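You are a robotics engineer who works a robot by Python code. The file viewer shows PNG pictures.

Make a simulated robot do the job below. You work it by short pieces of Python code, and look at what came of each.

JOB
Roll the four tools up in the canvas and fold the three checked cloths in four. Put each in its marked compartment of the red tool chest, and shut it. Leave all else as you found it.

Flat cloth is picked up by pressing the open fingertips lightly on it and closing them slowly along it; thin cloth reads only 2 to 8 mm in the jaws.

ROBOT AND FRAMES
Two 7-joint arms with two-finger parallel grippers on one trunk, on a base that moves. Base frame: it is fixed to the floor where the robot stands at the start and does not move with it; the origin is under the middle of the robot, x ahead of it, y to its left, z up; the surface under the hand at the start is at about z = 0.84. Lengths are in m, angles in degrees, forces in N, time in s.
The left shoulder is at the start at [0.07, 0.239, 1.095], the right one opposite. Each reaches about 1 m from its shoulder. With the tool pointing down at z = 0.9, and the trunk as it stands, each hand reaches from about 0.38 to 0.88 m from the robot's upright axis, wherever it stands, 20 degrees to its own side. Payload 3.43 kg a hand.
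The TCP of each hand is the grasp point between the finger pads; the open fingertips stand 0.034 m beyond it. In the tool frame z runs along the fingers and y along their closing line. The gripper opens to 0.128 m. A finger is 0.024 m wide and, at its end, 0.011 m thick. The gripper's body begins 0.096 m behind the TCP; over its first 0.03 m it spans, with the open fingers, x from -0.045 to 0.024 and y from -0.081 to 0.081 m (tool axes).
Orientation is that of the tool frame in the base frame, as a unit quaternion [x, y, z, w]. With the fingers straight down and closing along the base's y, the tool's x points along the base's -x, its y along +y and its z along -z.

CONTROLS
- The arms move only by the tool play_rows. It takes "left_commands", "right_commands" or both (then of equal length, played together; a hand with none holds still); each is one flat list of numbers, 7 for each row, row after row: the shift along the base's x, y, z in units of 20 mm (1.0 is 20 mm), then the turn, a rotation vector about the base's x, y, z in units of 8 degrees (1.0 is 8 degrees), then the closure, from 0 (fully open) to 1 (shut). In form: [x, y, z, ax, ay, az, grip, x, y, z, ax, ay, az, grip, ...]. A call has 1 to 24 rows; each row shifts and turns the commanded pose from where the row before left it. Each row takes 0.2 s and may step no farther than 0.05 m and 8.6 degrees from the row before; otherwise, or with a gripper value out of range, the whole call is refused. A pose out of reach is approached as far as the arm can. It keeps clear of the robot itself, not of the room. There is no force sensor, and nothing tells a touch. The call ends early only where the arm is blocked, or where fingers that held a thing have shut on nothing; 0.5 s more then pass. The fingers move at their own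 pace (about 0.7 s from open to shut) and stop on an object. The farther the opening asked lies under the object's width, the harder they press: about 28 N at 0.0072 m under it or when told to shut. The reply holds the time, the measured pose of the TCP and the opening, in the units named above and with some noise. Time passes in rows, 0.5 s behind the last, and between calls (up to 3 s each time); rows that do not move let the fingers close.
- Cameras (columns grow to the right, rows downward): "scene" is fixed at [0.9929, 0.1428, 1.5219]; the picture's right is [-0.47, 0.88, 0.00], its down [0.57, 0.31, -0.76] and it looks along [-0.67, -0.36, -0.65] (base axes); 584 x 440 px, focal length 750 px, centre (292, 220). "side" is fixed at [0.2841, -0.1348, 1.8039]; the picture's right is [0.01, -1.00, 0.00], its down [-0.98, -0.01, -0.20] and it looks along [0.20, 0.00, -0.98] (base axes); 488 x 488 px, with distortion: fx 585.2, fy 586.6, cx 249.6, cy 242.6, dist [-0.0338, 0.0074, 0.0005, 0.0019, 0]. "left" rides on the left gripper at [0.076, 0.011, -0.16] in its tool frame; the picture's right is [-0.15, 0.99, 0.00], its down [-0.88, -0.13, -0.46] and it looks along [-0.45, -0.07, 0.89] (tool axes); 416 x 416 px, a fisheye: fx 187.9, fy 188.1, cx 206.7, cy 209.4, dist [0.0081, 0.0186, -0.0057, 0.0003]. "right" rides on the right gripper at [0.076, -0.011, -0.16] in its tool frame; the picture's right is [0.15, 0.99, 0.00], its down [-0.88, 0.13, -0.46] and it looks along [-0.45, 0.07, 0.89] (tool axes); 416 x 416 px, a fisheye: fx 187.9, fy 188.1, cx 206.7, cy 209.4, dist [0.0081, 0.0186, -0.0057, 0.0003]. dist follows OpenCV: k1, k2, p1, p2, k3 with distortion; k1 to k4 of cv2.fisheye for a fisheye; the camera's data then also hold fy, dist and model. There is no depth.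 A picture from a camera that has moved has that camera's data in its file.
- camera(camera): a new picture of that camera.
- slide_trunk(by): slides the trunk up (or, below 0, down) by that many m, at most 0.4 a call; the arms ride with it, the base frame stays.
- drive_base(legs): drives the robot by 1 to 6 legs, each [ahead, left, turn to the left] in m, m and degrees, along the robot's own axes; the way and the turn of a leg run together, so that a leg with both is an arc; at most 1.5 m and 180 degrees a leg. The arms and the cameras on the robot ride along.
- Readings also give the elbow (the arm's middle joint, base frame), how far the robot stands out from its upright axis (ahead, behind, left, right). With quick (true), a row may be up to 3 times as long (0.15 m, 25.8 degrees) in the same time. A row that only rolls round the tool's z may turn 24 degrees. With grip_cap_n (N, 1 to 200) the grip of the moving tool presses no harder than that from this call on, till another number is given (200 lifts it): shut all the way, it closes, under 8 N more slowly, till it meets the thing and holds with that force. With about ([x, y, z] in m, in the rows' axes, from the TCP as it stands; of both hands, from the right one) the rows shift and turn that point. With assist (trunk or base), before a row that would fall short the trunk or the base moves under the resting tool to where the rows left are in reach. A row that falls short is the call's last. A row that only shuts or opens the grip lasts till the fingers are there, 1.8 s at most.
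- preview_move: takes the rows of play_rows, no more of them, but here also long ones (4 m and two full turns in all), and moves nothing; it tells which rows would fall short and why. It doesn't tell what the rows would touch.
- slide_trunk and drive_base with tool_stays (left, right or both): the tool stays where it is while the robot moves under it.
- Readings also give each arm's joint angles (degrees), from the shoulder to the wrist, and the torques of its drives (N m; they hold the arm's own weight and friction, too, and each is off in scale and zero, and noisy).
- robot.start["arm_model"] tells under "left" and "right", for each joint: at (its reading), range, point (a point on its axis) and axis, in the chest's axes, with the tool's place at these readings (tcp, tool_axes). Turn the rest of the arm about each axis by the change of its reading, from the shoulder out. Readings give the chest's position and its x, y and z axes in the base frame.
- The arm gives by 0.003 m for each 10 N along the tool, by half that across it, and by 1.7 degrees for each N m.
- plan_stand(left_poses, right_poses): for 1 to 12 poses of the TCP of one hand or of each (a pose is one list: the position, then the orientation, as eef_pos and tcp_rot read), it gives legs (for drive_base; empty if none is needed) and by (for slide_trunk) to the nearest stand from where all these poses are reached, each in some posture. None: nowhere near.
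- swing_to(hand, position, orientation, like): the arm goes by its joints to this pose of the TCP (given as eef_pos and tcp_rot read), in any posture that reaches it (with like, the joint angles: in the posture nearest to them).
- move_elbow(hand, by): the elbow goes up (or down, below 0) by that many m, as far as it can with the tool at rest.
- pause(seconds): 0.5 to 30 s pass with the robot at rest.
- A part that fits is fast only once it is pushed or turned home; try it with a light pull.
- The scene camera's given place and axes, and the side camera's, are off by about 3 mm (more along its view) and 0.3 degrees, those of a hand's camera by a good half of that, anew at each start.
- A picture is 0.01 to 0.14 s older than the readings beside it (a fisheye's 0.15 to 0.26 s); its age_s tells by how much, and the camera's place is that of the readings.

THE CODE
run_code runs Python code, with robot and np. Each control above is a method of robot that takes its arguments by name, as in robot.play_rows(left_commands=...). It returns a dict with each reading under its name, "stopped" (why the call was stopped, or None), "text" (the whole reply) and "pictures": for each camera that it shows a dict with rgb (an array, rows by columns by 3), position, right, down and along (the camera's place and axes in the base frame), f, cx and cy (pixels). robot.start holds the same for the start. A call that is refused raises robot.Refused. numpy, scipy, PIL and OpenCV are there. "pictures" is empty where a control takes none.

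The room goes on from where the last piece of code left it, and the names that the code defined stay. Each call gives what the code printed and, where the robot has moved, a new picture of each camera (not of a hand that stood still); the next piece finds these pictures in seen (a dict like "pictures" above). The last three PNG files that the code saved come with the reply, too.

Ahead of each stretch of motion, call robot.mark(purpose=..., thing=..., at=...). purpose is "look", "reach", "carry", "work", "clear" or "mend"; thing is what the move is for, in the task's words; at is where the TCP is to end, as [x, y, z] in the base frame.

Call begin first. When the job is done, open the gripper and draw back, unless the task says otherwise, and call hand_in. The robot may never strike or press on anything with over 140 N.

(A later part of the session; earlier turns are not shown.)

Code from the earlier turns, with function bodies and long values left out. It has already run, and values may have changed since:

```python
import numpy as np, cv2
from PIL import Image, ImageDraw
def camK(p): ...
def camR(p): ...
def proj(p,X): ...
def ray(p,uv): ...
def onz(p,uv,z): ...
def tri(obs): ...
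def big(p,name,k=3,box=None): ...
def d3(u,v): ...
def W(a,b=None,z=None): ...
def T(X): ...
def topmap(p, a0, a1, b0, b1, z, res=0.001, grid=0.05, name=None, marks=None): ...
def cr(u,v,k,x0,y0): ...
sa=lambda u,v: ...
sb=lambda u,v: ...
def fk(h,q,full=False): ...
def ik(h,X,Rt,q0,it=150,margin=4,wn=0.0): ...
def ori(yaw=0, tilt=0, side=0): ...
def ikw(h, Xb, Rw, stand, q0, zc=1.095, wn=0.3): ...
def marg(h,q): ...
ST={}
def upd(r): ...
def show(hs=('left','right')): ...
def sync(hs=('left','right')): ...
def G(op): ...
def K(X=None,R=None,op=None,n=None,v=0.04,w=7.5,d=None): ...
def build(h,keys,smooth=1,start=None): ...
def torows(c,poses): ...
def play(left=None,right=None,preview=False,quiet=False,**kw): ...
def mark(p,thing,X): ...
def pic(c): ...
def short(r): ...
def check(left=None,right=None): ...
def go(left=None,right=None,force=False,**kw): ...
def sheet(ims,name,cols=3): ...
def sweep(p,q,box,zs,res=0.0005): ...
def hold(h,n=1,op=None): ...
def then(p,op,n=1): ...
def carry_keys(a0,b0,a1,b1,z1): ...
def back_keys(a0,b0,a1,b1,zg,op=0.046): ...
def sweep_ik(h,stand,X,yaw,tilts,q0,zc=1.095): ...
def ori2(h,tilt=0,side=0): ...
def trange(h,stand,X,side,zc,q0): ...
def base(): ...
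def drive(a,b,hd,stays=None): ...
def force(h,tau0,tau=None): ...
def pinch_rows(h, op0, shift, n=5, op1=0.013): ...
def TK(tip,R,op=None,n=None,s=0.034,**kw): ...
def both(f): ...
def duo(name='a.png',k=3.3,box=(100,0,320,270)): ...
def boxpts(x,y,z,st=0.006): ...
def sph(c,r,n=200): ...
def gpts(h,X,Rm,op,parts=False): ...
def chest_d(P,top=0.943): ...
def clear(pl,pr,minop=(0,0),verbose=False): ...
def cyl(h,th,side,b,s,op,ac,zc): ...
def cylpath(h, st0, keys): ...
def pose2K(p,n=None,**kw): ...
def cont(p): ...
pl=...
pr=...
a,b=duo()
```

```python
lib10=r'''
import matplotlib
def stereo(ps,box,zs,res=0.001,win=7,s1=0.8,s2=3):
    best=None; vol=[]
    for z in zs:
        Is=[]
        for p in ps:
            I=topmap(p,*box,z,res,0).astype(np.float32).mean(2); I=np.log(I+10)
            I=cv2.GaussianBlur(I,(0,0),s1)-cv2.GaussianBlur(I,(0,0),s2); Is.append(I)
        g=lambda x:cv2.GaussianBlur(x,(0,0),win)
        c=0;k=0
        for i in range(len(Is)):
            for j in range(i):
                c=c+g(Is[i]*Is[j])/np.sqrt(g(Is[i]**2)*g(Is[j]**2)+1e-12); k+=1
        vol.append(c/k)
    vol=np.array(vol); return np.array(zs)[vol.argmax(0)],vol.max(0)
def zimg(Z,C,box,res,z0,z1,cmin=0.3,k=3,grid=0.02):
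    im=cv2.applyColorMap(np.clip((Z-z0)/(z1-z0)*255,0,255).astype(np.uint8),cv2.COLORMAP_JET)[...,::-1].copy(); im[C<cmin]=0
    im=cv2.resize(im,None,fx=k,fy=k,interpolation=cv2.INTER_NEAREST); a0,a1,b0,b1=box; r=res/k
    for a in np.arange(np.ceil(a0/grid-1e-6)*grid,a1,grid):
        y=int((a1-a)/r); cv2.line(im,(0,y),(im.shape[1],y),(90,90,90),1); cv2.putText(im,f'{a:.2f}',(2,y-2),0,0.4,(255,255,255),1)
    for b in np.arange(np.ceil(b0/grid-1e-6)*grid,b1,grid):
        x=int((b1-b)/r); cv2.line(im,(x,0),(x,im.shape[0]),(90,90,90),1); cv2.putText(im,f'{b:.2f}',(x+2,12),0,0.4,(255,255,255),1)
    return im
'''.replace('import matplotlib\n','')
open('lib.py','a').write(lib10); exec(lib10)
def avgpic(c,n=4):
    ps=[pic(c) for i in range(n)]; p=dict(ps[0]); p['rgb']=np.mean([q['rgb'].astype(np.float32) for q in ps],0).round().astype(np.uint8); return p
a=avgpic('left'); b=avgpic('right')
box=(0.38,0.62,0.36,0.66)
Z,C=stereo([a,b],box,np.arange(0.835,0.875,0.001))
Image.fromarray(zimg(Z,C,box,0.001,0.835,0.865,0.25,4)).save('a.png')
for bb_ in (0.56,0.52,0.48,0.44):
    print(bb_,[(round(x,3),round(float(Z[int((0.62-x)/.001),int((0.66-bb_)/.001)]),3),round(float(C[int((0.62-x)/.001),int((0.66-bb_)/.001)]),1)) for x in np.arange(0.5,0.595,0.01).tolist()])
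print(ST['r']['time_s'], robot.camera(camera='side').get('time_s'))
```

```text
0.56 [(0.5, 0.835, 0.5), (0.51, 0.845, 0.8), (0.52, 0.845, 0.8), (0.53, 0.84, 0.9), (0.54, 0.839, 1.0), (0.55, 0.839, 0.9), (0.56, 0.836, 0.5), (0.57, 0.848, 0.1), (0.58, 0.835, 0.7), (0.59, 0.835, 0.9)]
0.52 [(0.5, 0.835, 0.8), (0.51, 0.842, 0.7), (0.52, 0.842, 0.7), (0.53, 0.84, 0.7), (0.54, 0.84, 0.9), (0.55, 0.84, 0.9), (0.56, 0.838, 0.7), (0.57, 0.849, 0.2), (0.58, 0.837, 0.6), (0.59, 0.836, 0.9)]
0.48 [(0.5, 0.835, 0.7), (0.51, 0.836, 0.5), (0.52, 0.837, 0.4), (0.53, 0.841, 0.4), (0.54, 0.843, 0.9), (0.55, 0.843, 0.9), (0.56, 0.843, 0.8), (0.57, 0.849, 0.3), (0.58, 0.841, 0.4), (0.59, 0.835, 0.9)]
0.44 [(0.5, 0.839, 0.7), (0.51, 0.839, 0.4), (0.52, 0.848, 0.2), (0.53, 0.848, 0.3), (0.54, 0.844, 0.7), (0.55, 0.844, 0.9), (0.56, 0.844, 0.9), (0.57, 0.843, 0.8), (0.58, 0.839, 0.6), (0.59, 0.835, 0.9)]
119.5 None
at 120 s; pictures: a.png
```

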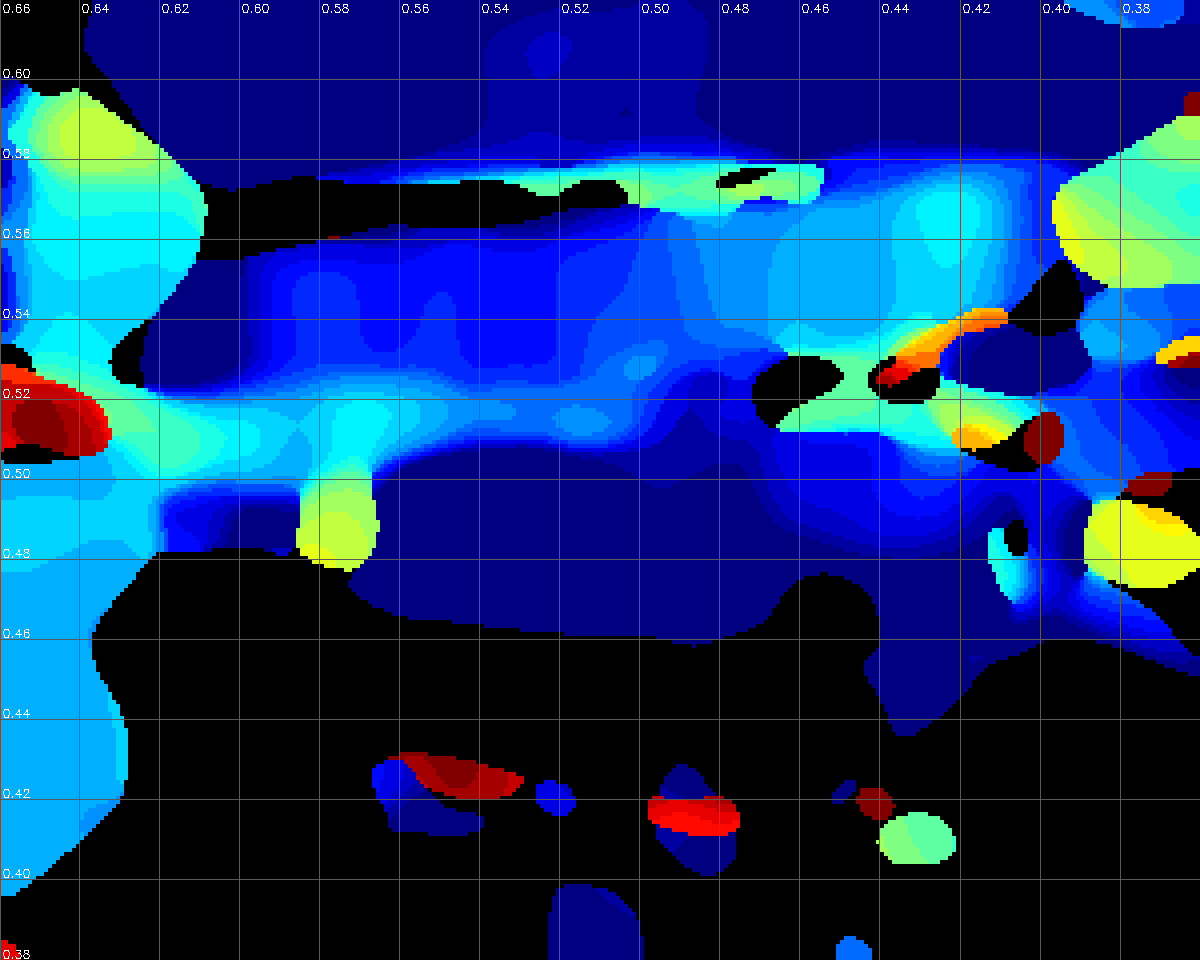

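```python
mark('mend','canvas',(0.534,0.51,0.882))
pr=build('right',[K((0.46,0.30,1.04),ori2('right',8,12),n=4)])
pl=build('left',[K((0.54,0.56,0.94),ori(15),0.04,n=6),K((0.534,0.51,0.90),ori(5),n=3),K((0.534,0.51,0.8825),n=2)])
clear(pl,pr)
go(pl,pr)
a,b=duo()
```

```text
rows 12 min mm [finger-finger, body, ltip, rtip, lbody, rbody, chest] [158.  80.   8. 112. 138. 235.  23.] at [ 9  0 11  0 11  0  1]
t 122.5 stopped None base [-0.016  0.557] 0.6 zc 1.0953
left [0.5328 0.5097 0.8862] z [ 0.008  0.002 -1.   ] y [-0.085  0.996  0.001] op 0.0395 q [ 106.    8. -106.   98.  -77.   75.  -90.] tau [24.2  1.1  7.4 -1.4 -0.1 -0.4  0. ] el [0.47 0.83 1.2 ]
right [0.4593 0.3011 1.0404] z [ 0.131  0.208 -0.969] y [ 0.991 -0.002  0.134] op 0.0399 q [ 140.   58. -121.  127.  -64.   72.  -29.] tau [ 14.2 -10.6   7.9  -3.8   0.1  -0.2  -0. ] el [ 0.24 -0.03  1.28]
  err left [-1.2 -0.3  3.7] mm [ 0.1 -0.4 -0.1]
  err right [-0.7  1.1  0.4] mm [ 0.   0.3 -0.1]
at 122 s; pictures: scene, right, left, side, a.png
```

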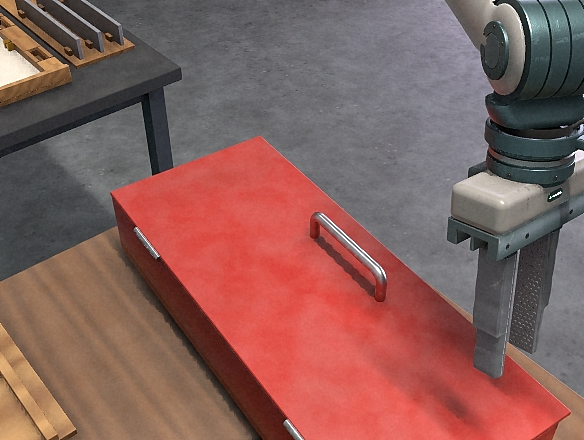

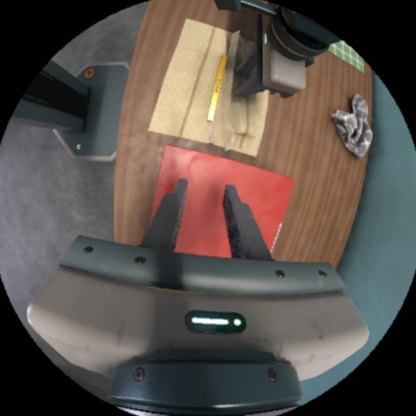

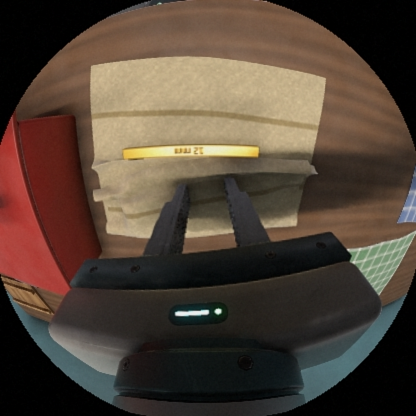

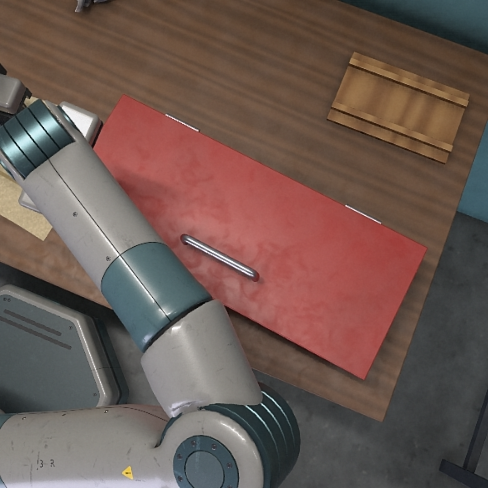

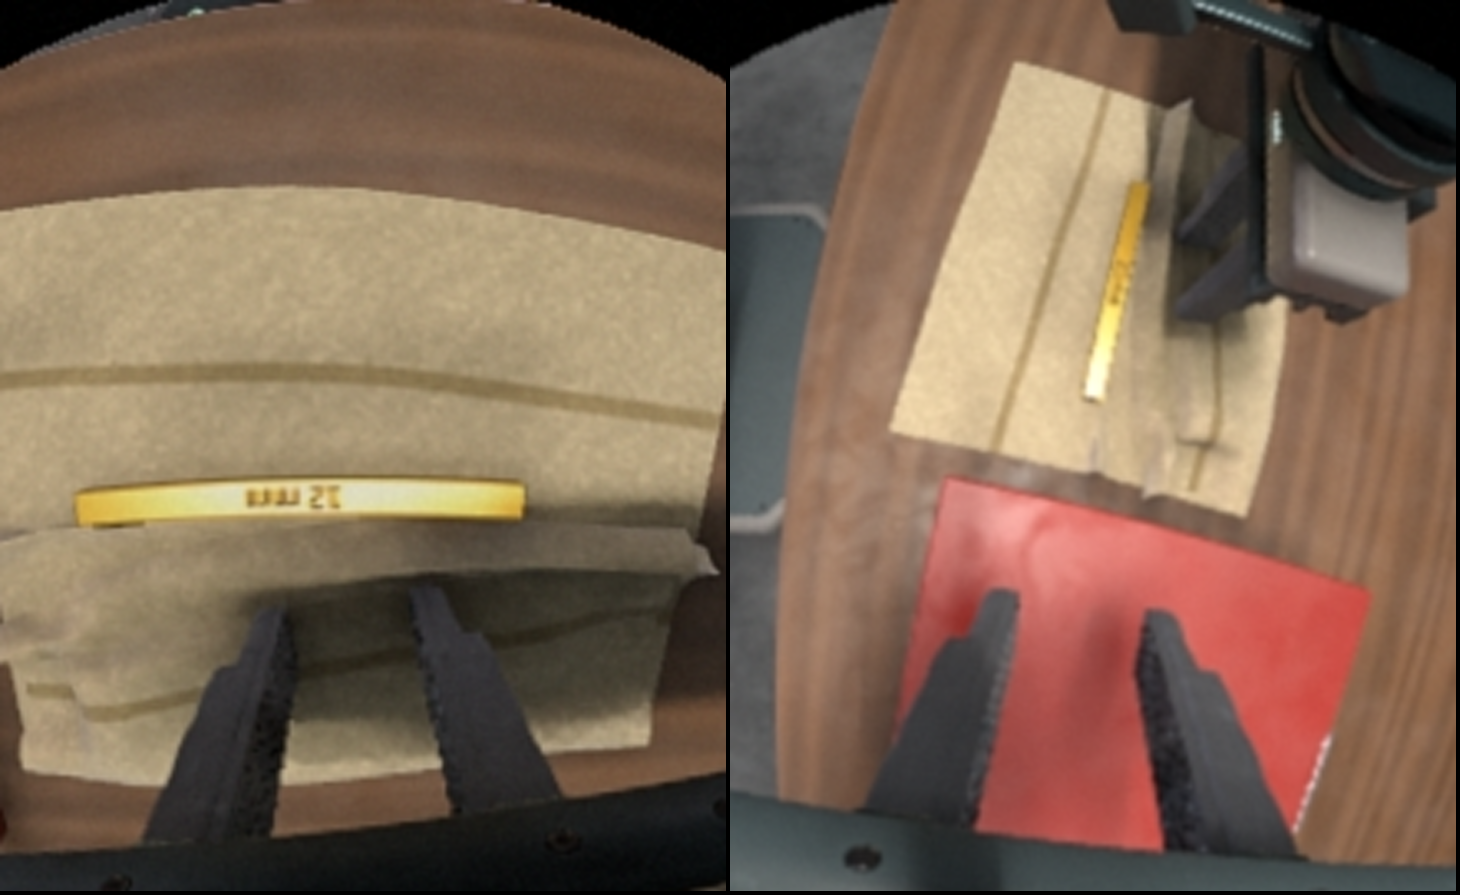

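```python
pl=pinch_rows('left',0.04,(0,0,0.001))
go(pl+[pl[-1]],None)
go(build('left',[TK((0.545,0.51,0.885),ori(5,-6),n=3)]),None)
a,b=duo()
```

```text
t 124.8 stopped None base [-0.016  0.557] 0.6 zc 1.0952
left [0.5329 0.5093 0.8862] z [ 0.008  0.002 -1.   ] y [-0.089  0.996  0.001] op 0.0078 q [ 106.    8. -105.   98.  -77.   75.  -90.] tau [25.9  2.   7.2 -1.4  0.2 -0.3 -0. ] el [0.47 0.83 1.2 ]
  err left [-1.1 -0.7  2.7] mm [ 0.1 -0.4  0.1]
t 126.2 stopped None base [-0.016  0.557] 0.6 zc 1.0951
left [0.5482 0.5098 0.9201] z [-0.107  0.001 -0.994] y [-0.088  0.996  0.01 ] op 0.0076 q [ 106.    8. -102.   90.  -68.   82.  -98.] tau [29.2  1.8  9.  -2.   0.   0.  -0.1] el [0.47 0.83 1.2 ]
  err left [-0.4 -0.2  1.3] mm [0.1 0.1 0.1]
at 126 s; pictures: scene, left, side, a.png
```

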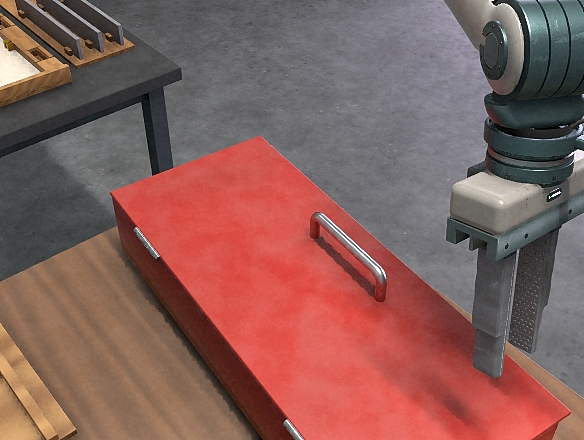

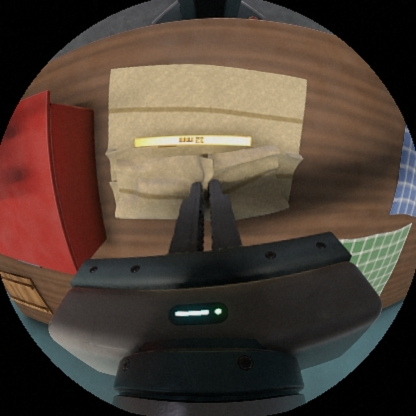

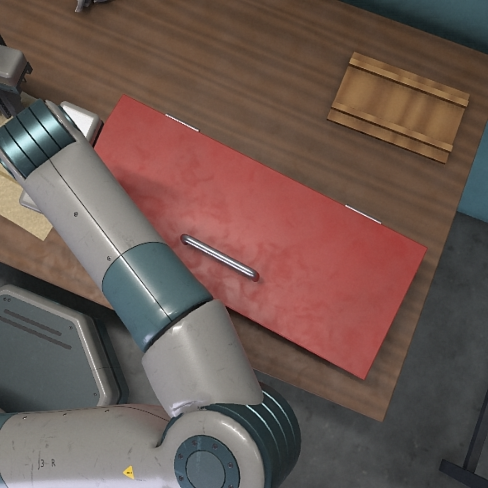

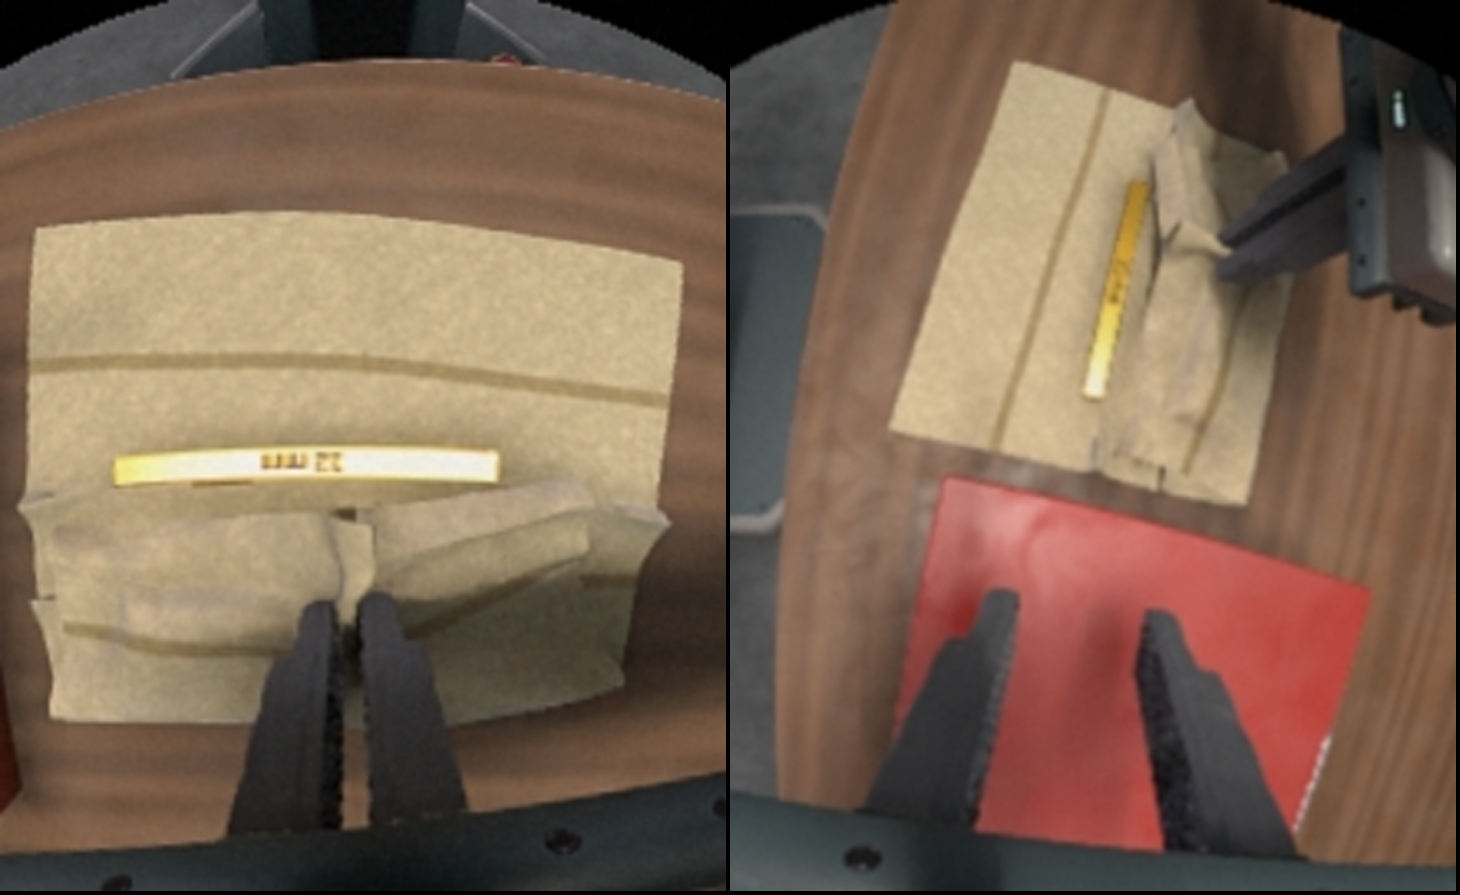

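```python
pl=build('left',[TK((0.58,0.51,0.908),ori(5,-15,-4),n=2),TK((0.62,0.51,0.905),ori(5,-24,-8),n=2),TK((0.652,0.51,0.888),ori(5,-28,-12),n=3)])
pr=hold('right',3)+build('right',[K((0.47,0.40,1.0),ori2('right',4,4),n=4)])
clear(pl,pr)
mark('mend','canvas',T(pl[-1][0]))
go(pl,pr)
a,b=duo()
topmap(b,0.34,0.70,0.33,0.69,0.848,0.0004,0.02,'b.png');
```

```text
rows 8 min mm [finger-finger, body, ltip, rtip, lbody, rbody, chest] [179. 131.  40. 123. 136. 249.  34.] at [7 0 7 7 7 7 5]
t 129.2 stopped None base [-0.016  0.557] 0.6 zc 1.0942
left [0.6674 0.5163 0.9177] z [-0.467 -0.181 -0.865] y [-0.077  0.984 -0.164] op 0.0078 q [  94.   -6.  -96.   29.  -57.  106. -140.] tau [35.5  1.9  5.9 -0.3  0.7  0.1 -0. ] el [0.48 0.72 1.12]
right [0.4692 0.4004 1.0006] z [ 0.071  0.07  -0.995] y [0.997 0.001 0.071] op 0.0399 q [ 134.   38. -120.  125.  -65.   67.  -15.] tau [18.5 -4.8  7.2 -3.4  0.1  0.   0. ] el [0.33 0.08 1.33]
  err left [-0.6  0.1  0.3] mm [ 0.2 -0.1  0. ]
  err right [-0.8  0.4  0.6] mm [ 0.  -0.1  0.1]
at 129 s; pictures: scene, right, left, side, a.png, b.png
```

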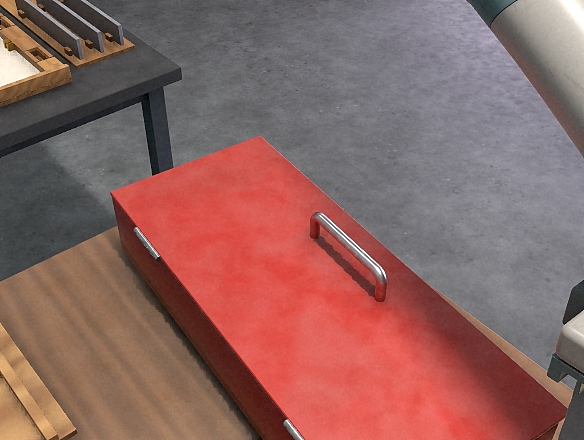

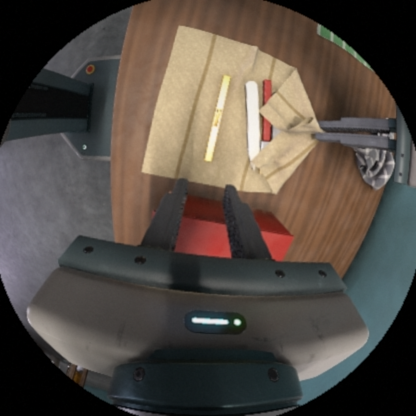

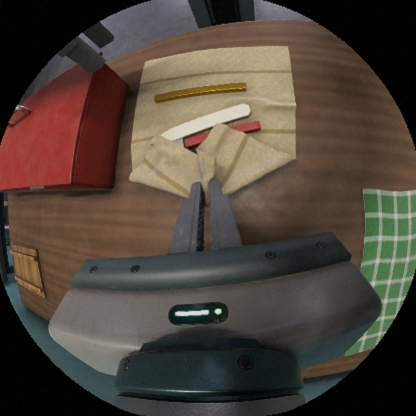

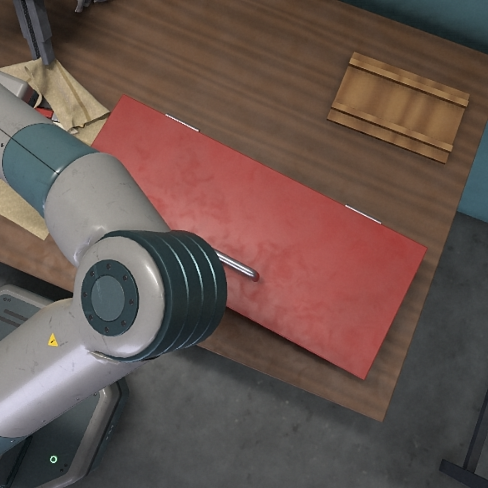

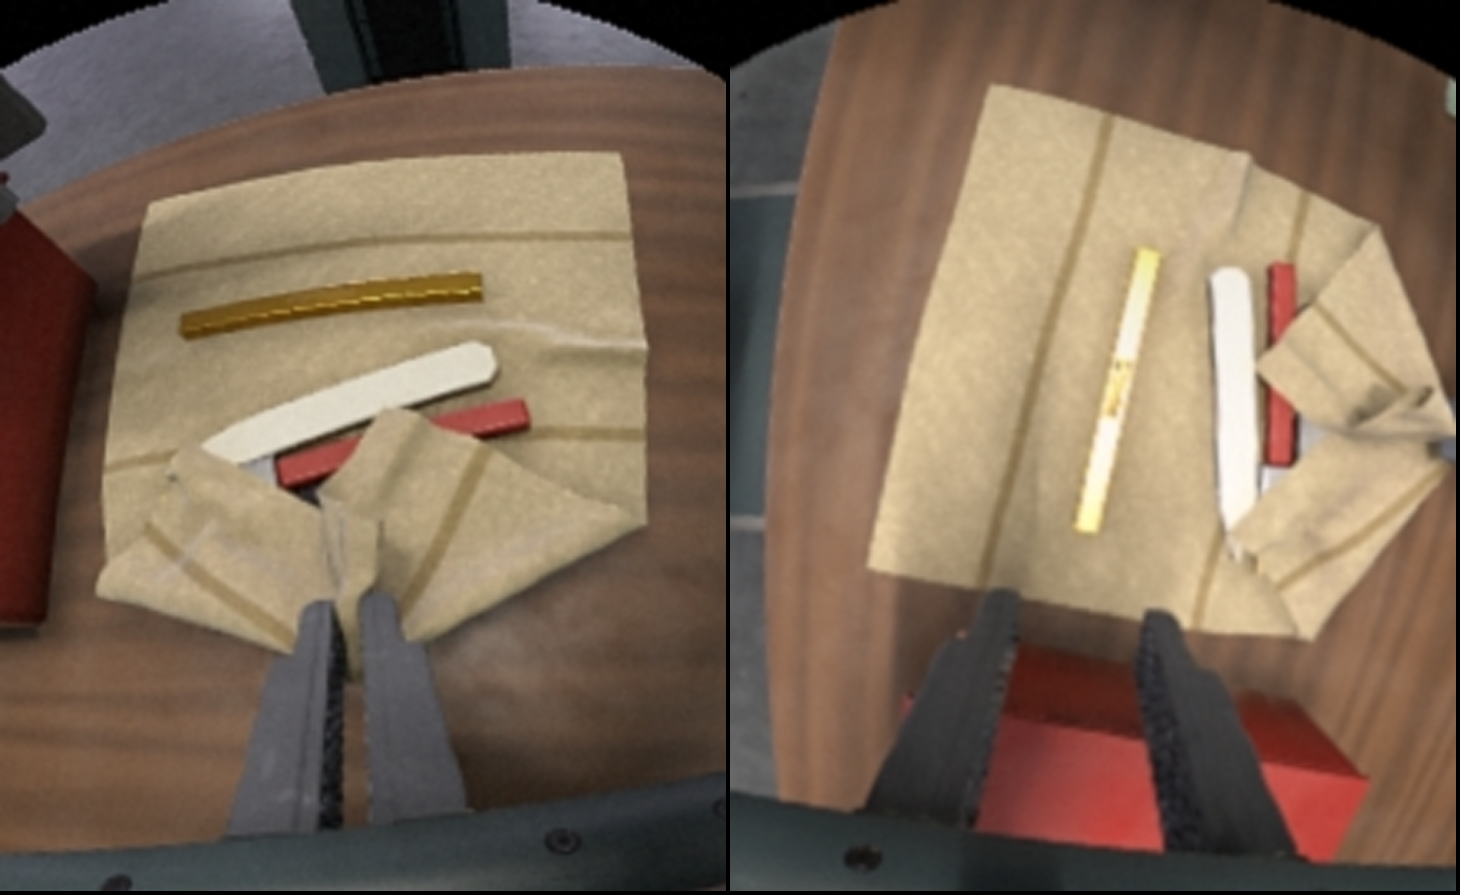

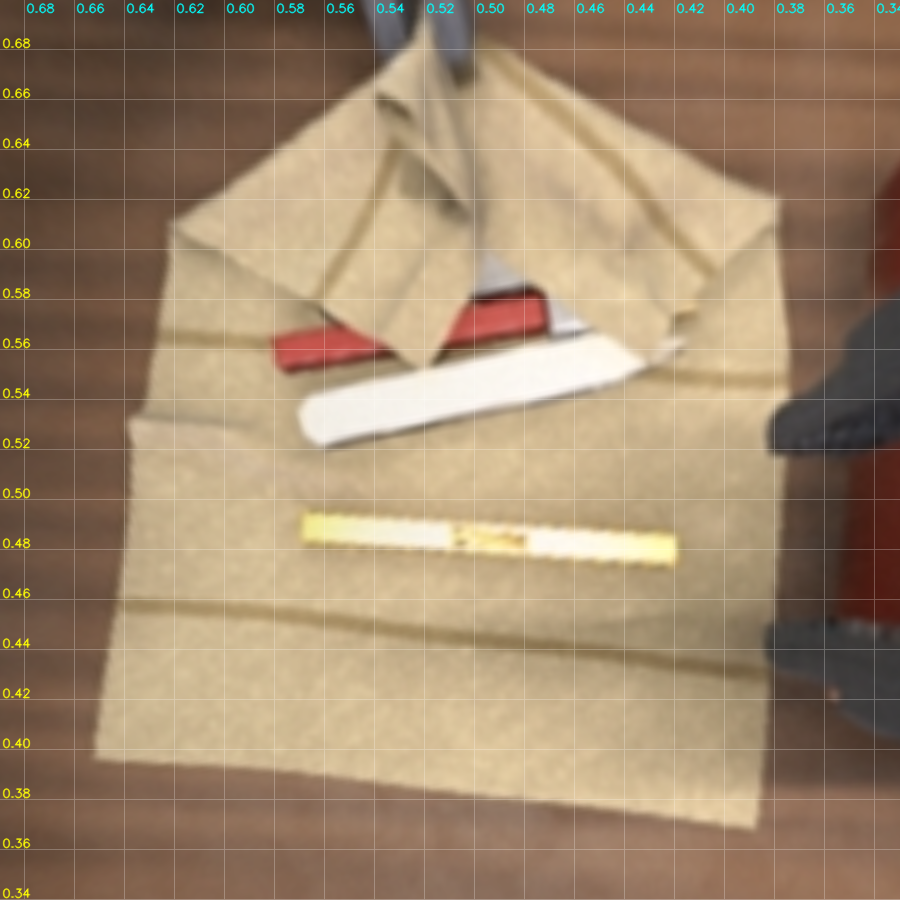

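```python
pl=build('left',[TK((0.672,0.51,0.858),ori(5,-20,-12),n=3)],0)
pl+=build('left',[TK((0.672,0.51,0.860),ori(5,-20,-12),0.03,n=1),TK((0.675,0.52,0.90),ori(8,-16,-10),0.034,n=2),TK((0.60,0.62,0.96),ori(20,0,0),0.034,n=4)],1,cont(pl))
pr=hold('right',4)+build('right',[K((0.52,0.42,0.975),ori(-50),0.036,n=6)])
clear(pl,pr)
mark('mend','canvas',T(pl[-1][0]))
go(pl,pr)
a,b=duo(box=(60,0,280,270))
sheet([topmap(p,0.44,0.72,0.35,0.67,0.852,0.00047,0.02) for p in (a,b)],'b.png',2)
```

```text
rows 11 min mm [finger-finger, body, ltip, rtip, lbody, rbody, chest] [143.  67.  10. 101. 116. 231.  42.] at [ 9 10  3 10  2 10  6]
t 132.7 stopped None base [-0.016  0.557] 0.6 zc 1.0942
left [0.5994 0.6205 0.9942] z [ 0.003 -0.001 -1.   ] y [-0.343  0.939 -0.002] op 0.035 q [ 114.   20. -104.   92.  -68.   84.  -93.] tau [28.   0.5  8.6 -3.3 -0.  -0.  -0.2] el [0.43 0.92 1.25]
right [0.5197 0.421  0.9751] z [-0.002 -0.001 -1.   ] y [ 0.766  0.643 -0.003] op 0.0369 q [ 124.   32. -116.  113.  -66.   74.  -58.] tau [22.6 -2.8  8.4 -2.8  0.2  0.1  0.1] el [0.38 0.12 1.29]
  err left [-0.6  0.5  0.2] mm [-0.1 -0.1  0.1]
  err right [-0.3  1.   0.1] mm [-0.1  0.1 -0. ]
at 133 s; pictures: scene, right, left, side, a.png, b.png
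```

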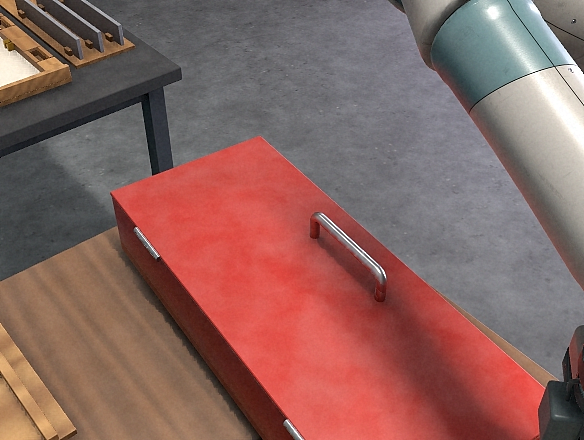

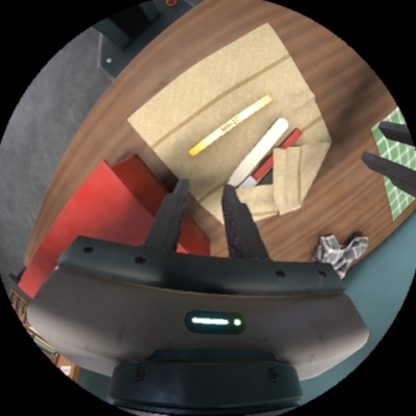

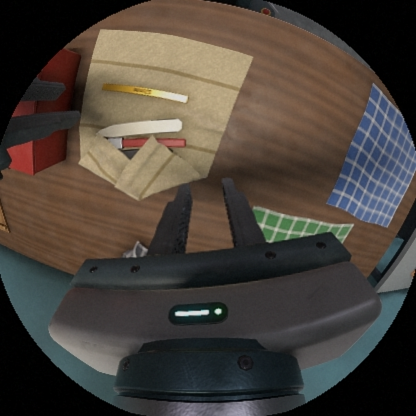

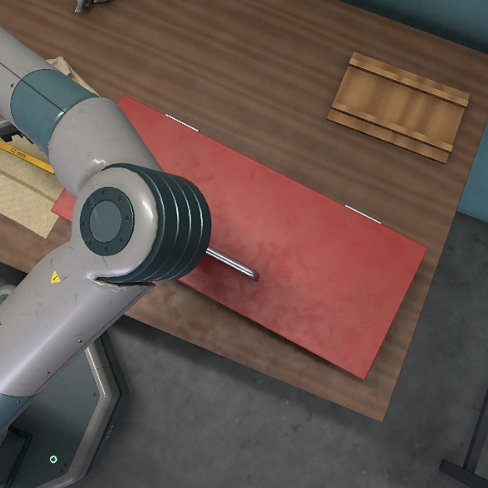

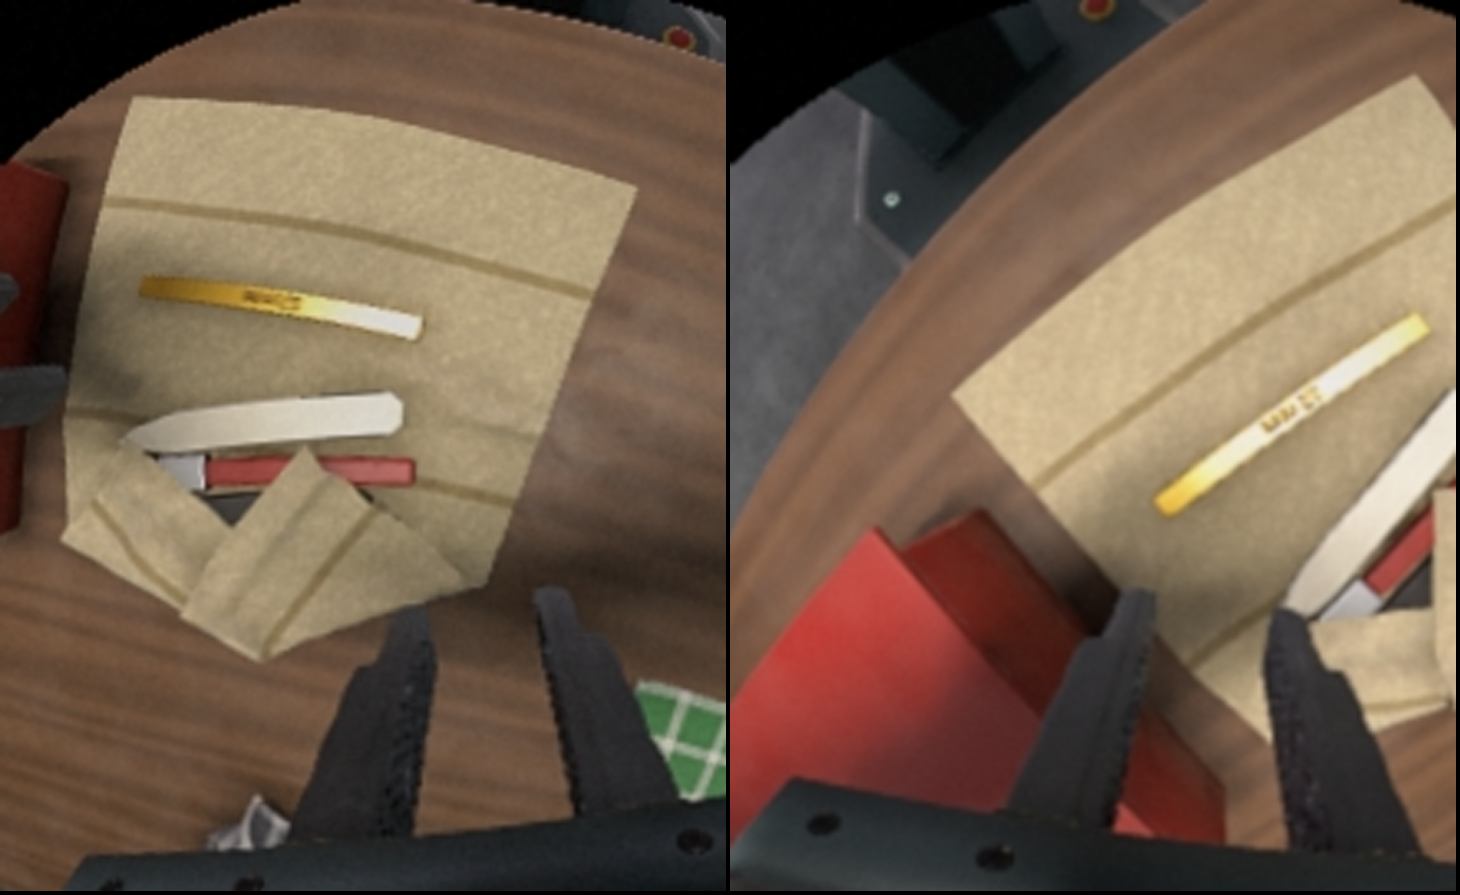

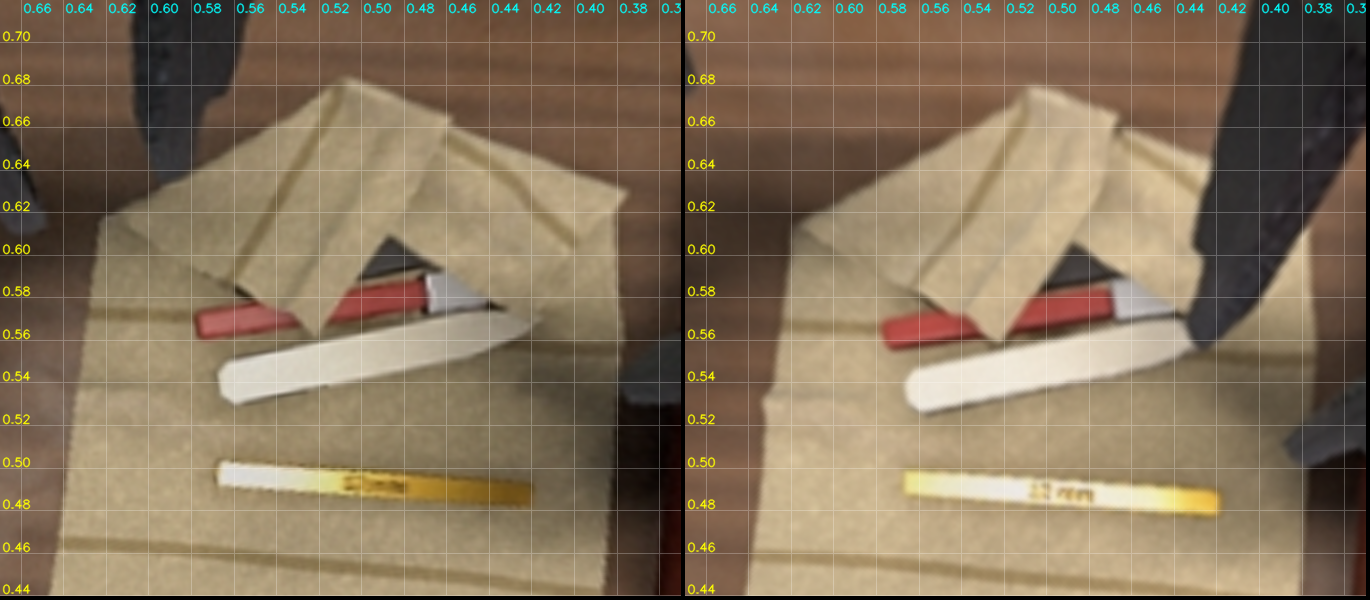

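```python
mark('mend','canvas',(0.597,0.532,0.882))
pl=build('left',[K((0.598,0.545,0.93),ori(8),0.036,n=3),K((0.597,0.532,0.895),n=2),K((0.597,0.532,0.8805),n=2)])
pr=build('right',[K((0.52,0.335,1.01),ori(-20),0.032,n=4)])
clear(pl,pr)
go(pl,pr)
a,b=duo(box=(100,80,320,270))
```

```text
rows 8 min mm [finger-finger, body, ltip, rtip, lbody, rbody, chest] [136.  55.   6. 105. 136. 235.  18.] at [2 2 7 0 7 0 1]
t 134.7 stopped None base [-0.016  0.557] 0.6 zc 1.0957
left [0.5966 0.5317 0.8843] z [ 0.004 -0.001 -1.   ] y [-0.137  0.991 -0.001] op 0.035 q [ 104.   10. -106.   88.  -76.   77.  -98.] tau [23.9  1.5  7.3 -1.   0.1  0.  -0.3] el [0.47 0.84 1.19]
right [0.5191 0.3351 1.0103] z [-0.002 -0.    -1.   ] y [ 0.344  0.939 -0.001] op 0.031 q [ 125.   44. -112.  113.  -66.   84.  -96.] tau [19.8 -6.4  8.5 -2.9  0.1  0.1 -0. ] el [0.34 0.05 1.27]
  err left [-0.4 -0.3  3.8] mm [-0.1 -0.3 -0.1]
  err right [-0.9  0.1  0.3] mm [-0.   0.1 -0.1]
at 135 s; pictures: scene, right, left, side, a.png
```

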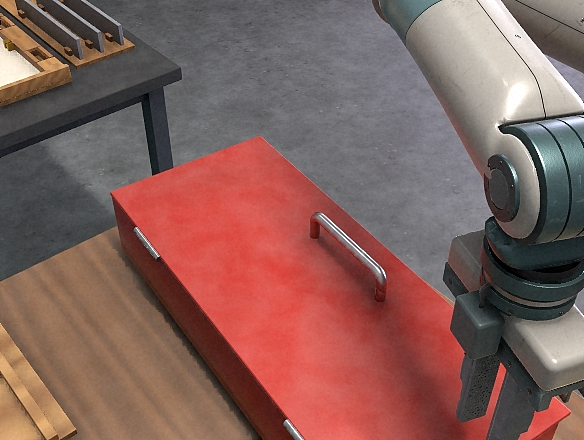

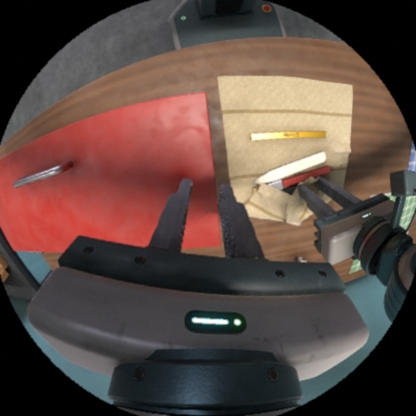

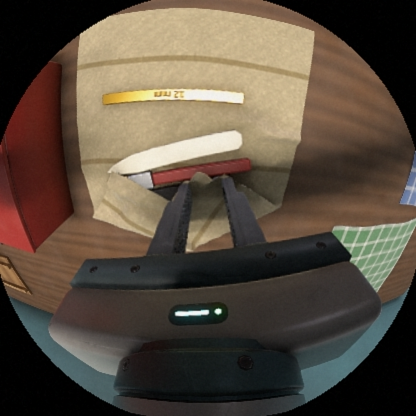

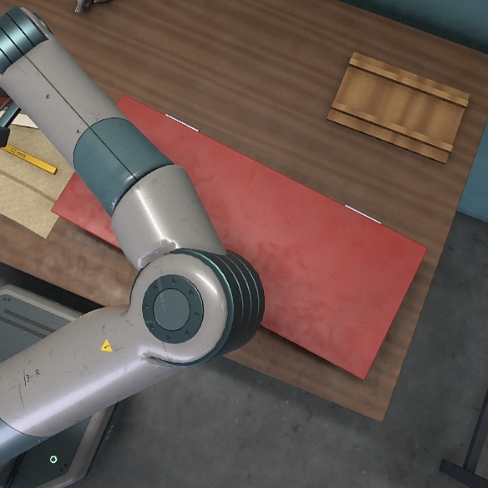

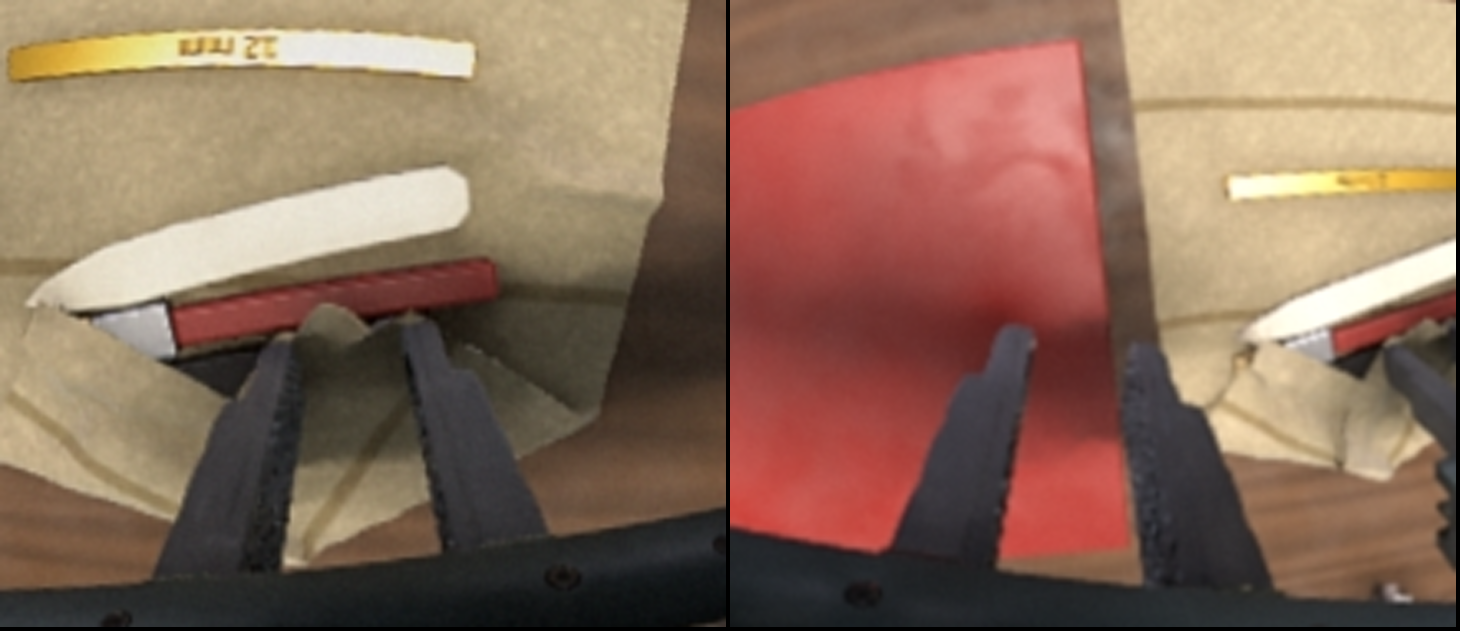

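```python
pl=pinch_rows('left',0.035,(0,0,0.001),n=4)
go(pl+[pl[-1]],None)
pl=build('left',[TK((0.61,0.54,0.895),ori(12),n=2),TK((0.66,0.58,0.925),ori(30,-5,-5),n=3),TK((0.715,0.615,0.885),ori(50,-10,-8),n=3)])
pr=hold('right',4)+build('right',[K((0.585,0.425,0.95),ori(-6),0.032,n=4)])
clear(pl,pr)
mark('mend','canvas',T(pl[-1][0]))
go(pl,pr)
a,b=duo(box=(80,40,340,270),k=2.8)
sheet([topmap(p,0.50,0.78,0.35,0.67,0.852,0.00047,0.02) for p in (a,b)],'b.png',2)
```

```text
t 137.5 stopped None base [-0.016  0.557] 0.6 zc 1.0955
left [0.5963 0.5314 0.8845] z [ 0.006  0.002 -1.   ] y [-0.133  0.991  0.001] op 0.0019 q [ 104.    9. -106.   88.  -76.   77.  -98.] tau [27.4  2.1  7.9 -0.8  0.  -0.1 -0. ] el [0.47 0.84 1.19]
  err left [-0.7 -0.6  3. ] mm [ 0.1 -0.3 -0.4]
rows 9 min mm [finger-finger, body, ltip, rtip, lbody, rbody, chest] [162.  73.  19.  76. 149. 206.  11.] at [0 1 0 8 0 8 5]
t 139.8 stopped None base [-0.016  0.557] 0.6 zc 1.0947
left [0.7202 0.6197 0.9183] z [-0.173 -0.134 -0.976] y [-0.752  0.657  0.044] op 0.0019 q [ 101.    9. -106.   52.  -61.   89.  -92.] tau [35.   1.   6.5 -2.3  0.  -0.2  0. ] el [0.48 0.84 1.17]
right [0.5844 0.4259 0.9502] z [-0.002  0.002 -1.   ] y [0.109 0.994 0.001] op 0.031 q [ 115.   30. -111.  102.  -71.   78. -107.] tau [24.2 -2.8  9.4 -2.8  0.1  0.1 -0. ] el [0.42 0.13 1.25]
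  err left [-0.7  0.1  0.1] mm [ 0.2 -0.  -0.2]
  err right [-0.6  0.9  0.2] mm [ 0.1  0.1 -0.2]
at 140 s; pictures: scene, right, left, side, a.png, b.png
```

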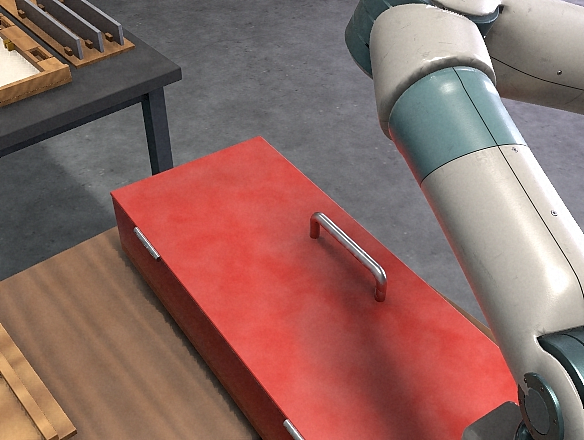

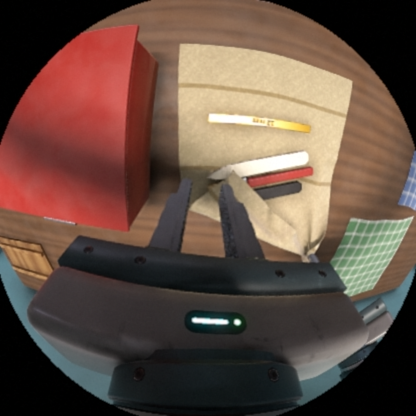

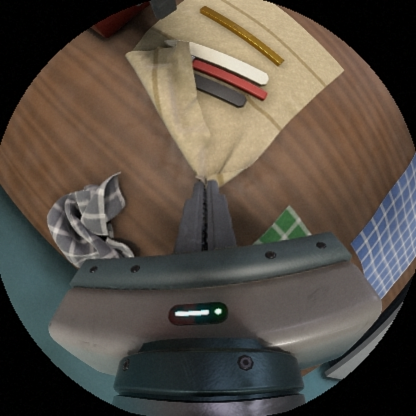

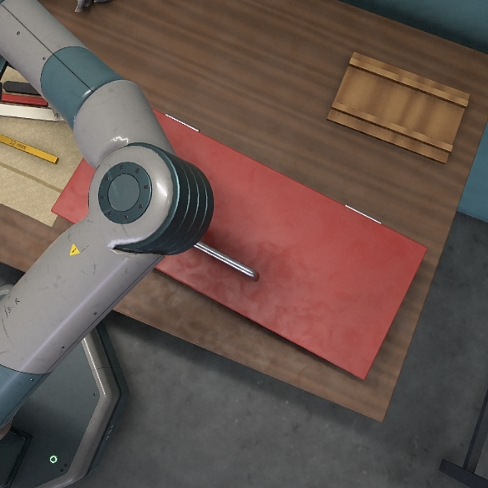

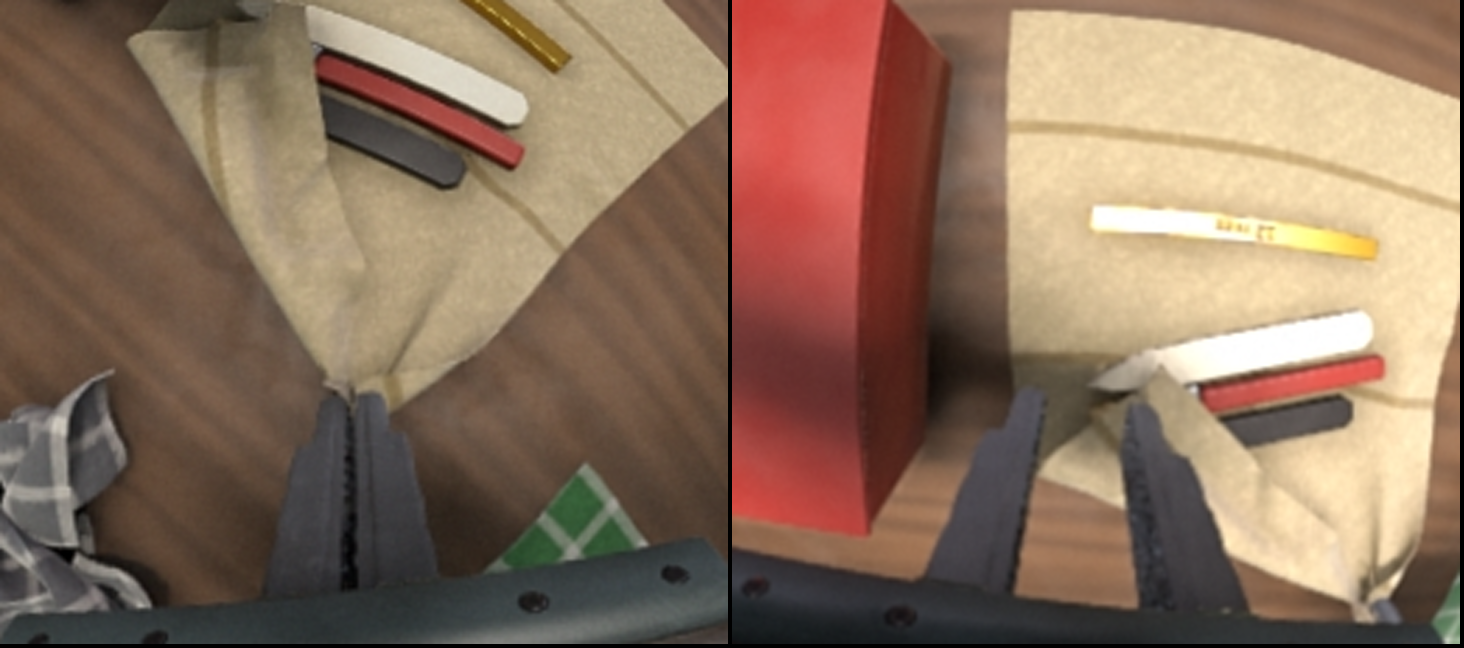

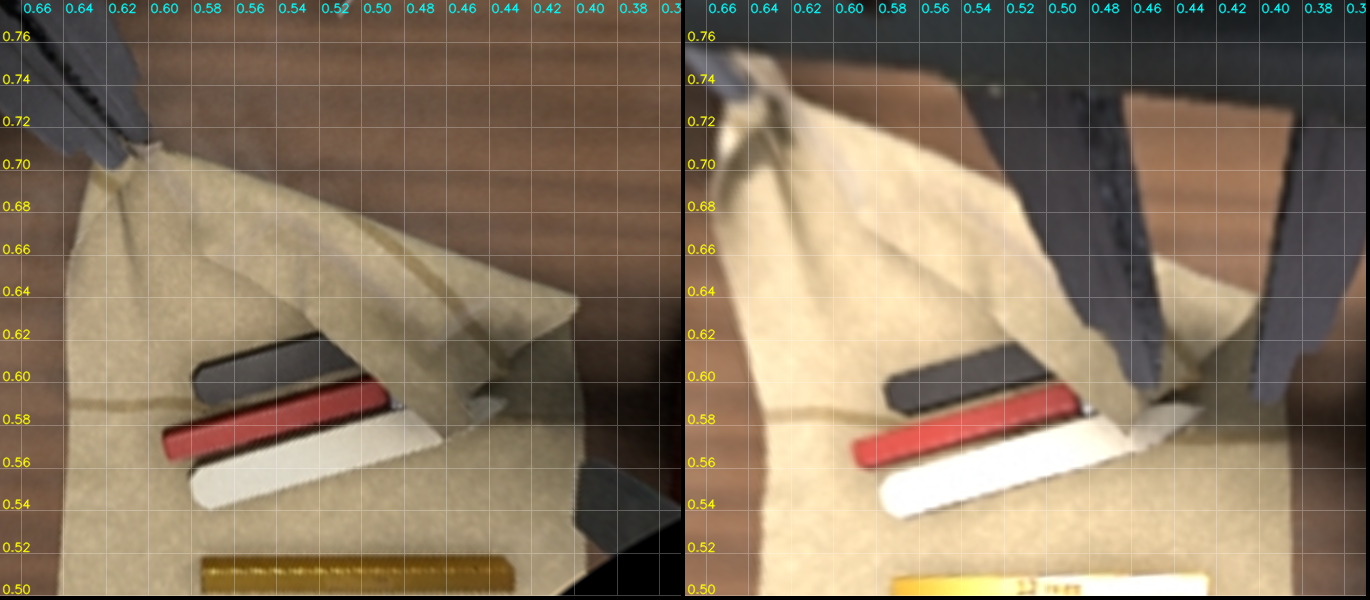

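```python
mark('mend','canvas',(0.602,0.464,0.884))
pr=build('right',[K((0.602,0.464,0.905),ori(10),0.031,n=3),K((0.602,0.464,0.8835),n=2)])
clear(None,pr)
go(None,pr)
b=pic('right'); big(b,'a.png',6,(130,120,300,260))
```

```text
rows 6 min mm [finger-finger, body, ltip, rtip, lbody, rbody, chest] [147.  67.  42.   9. 161. 139.  60.] at [4 5 0 5 0 5 5]
t 141.5 stopped None base [-0.016  0.557] 0.6 zc 1.0954
right [0.6012 0.4652 0.8862] z [ 0.002 -0.001 -1.   ] y [-0.173  0.985 -0.002] op 0.0308 q [ 108.   24. -111.   98.  -76.   75. -121.] tau [23.1 -1.4  7.8 -1.2  0.1  0.  -0. ] el [0.45 0.17 1.21]
  err right [-0.8  1.2  2.7] mm [-0.1 -0.1 -0.1]
at 142 s; pictures: scene, right, side, a.png
```

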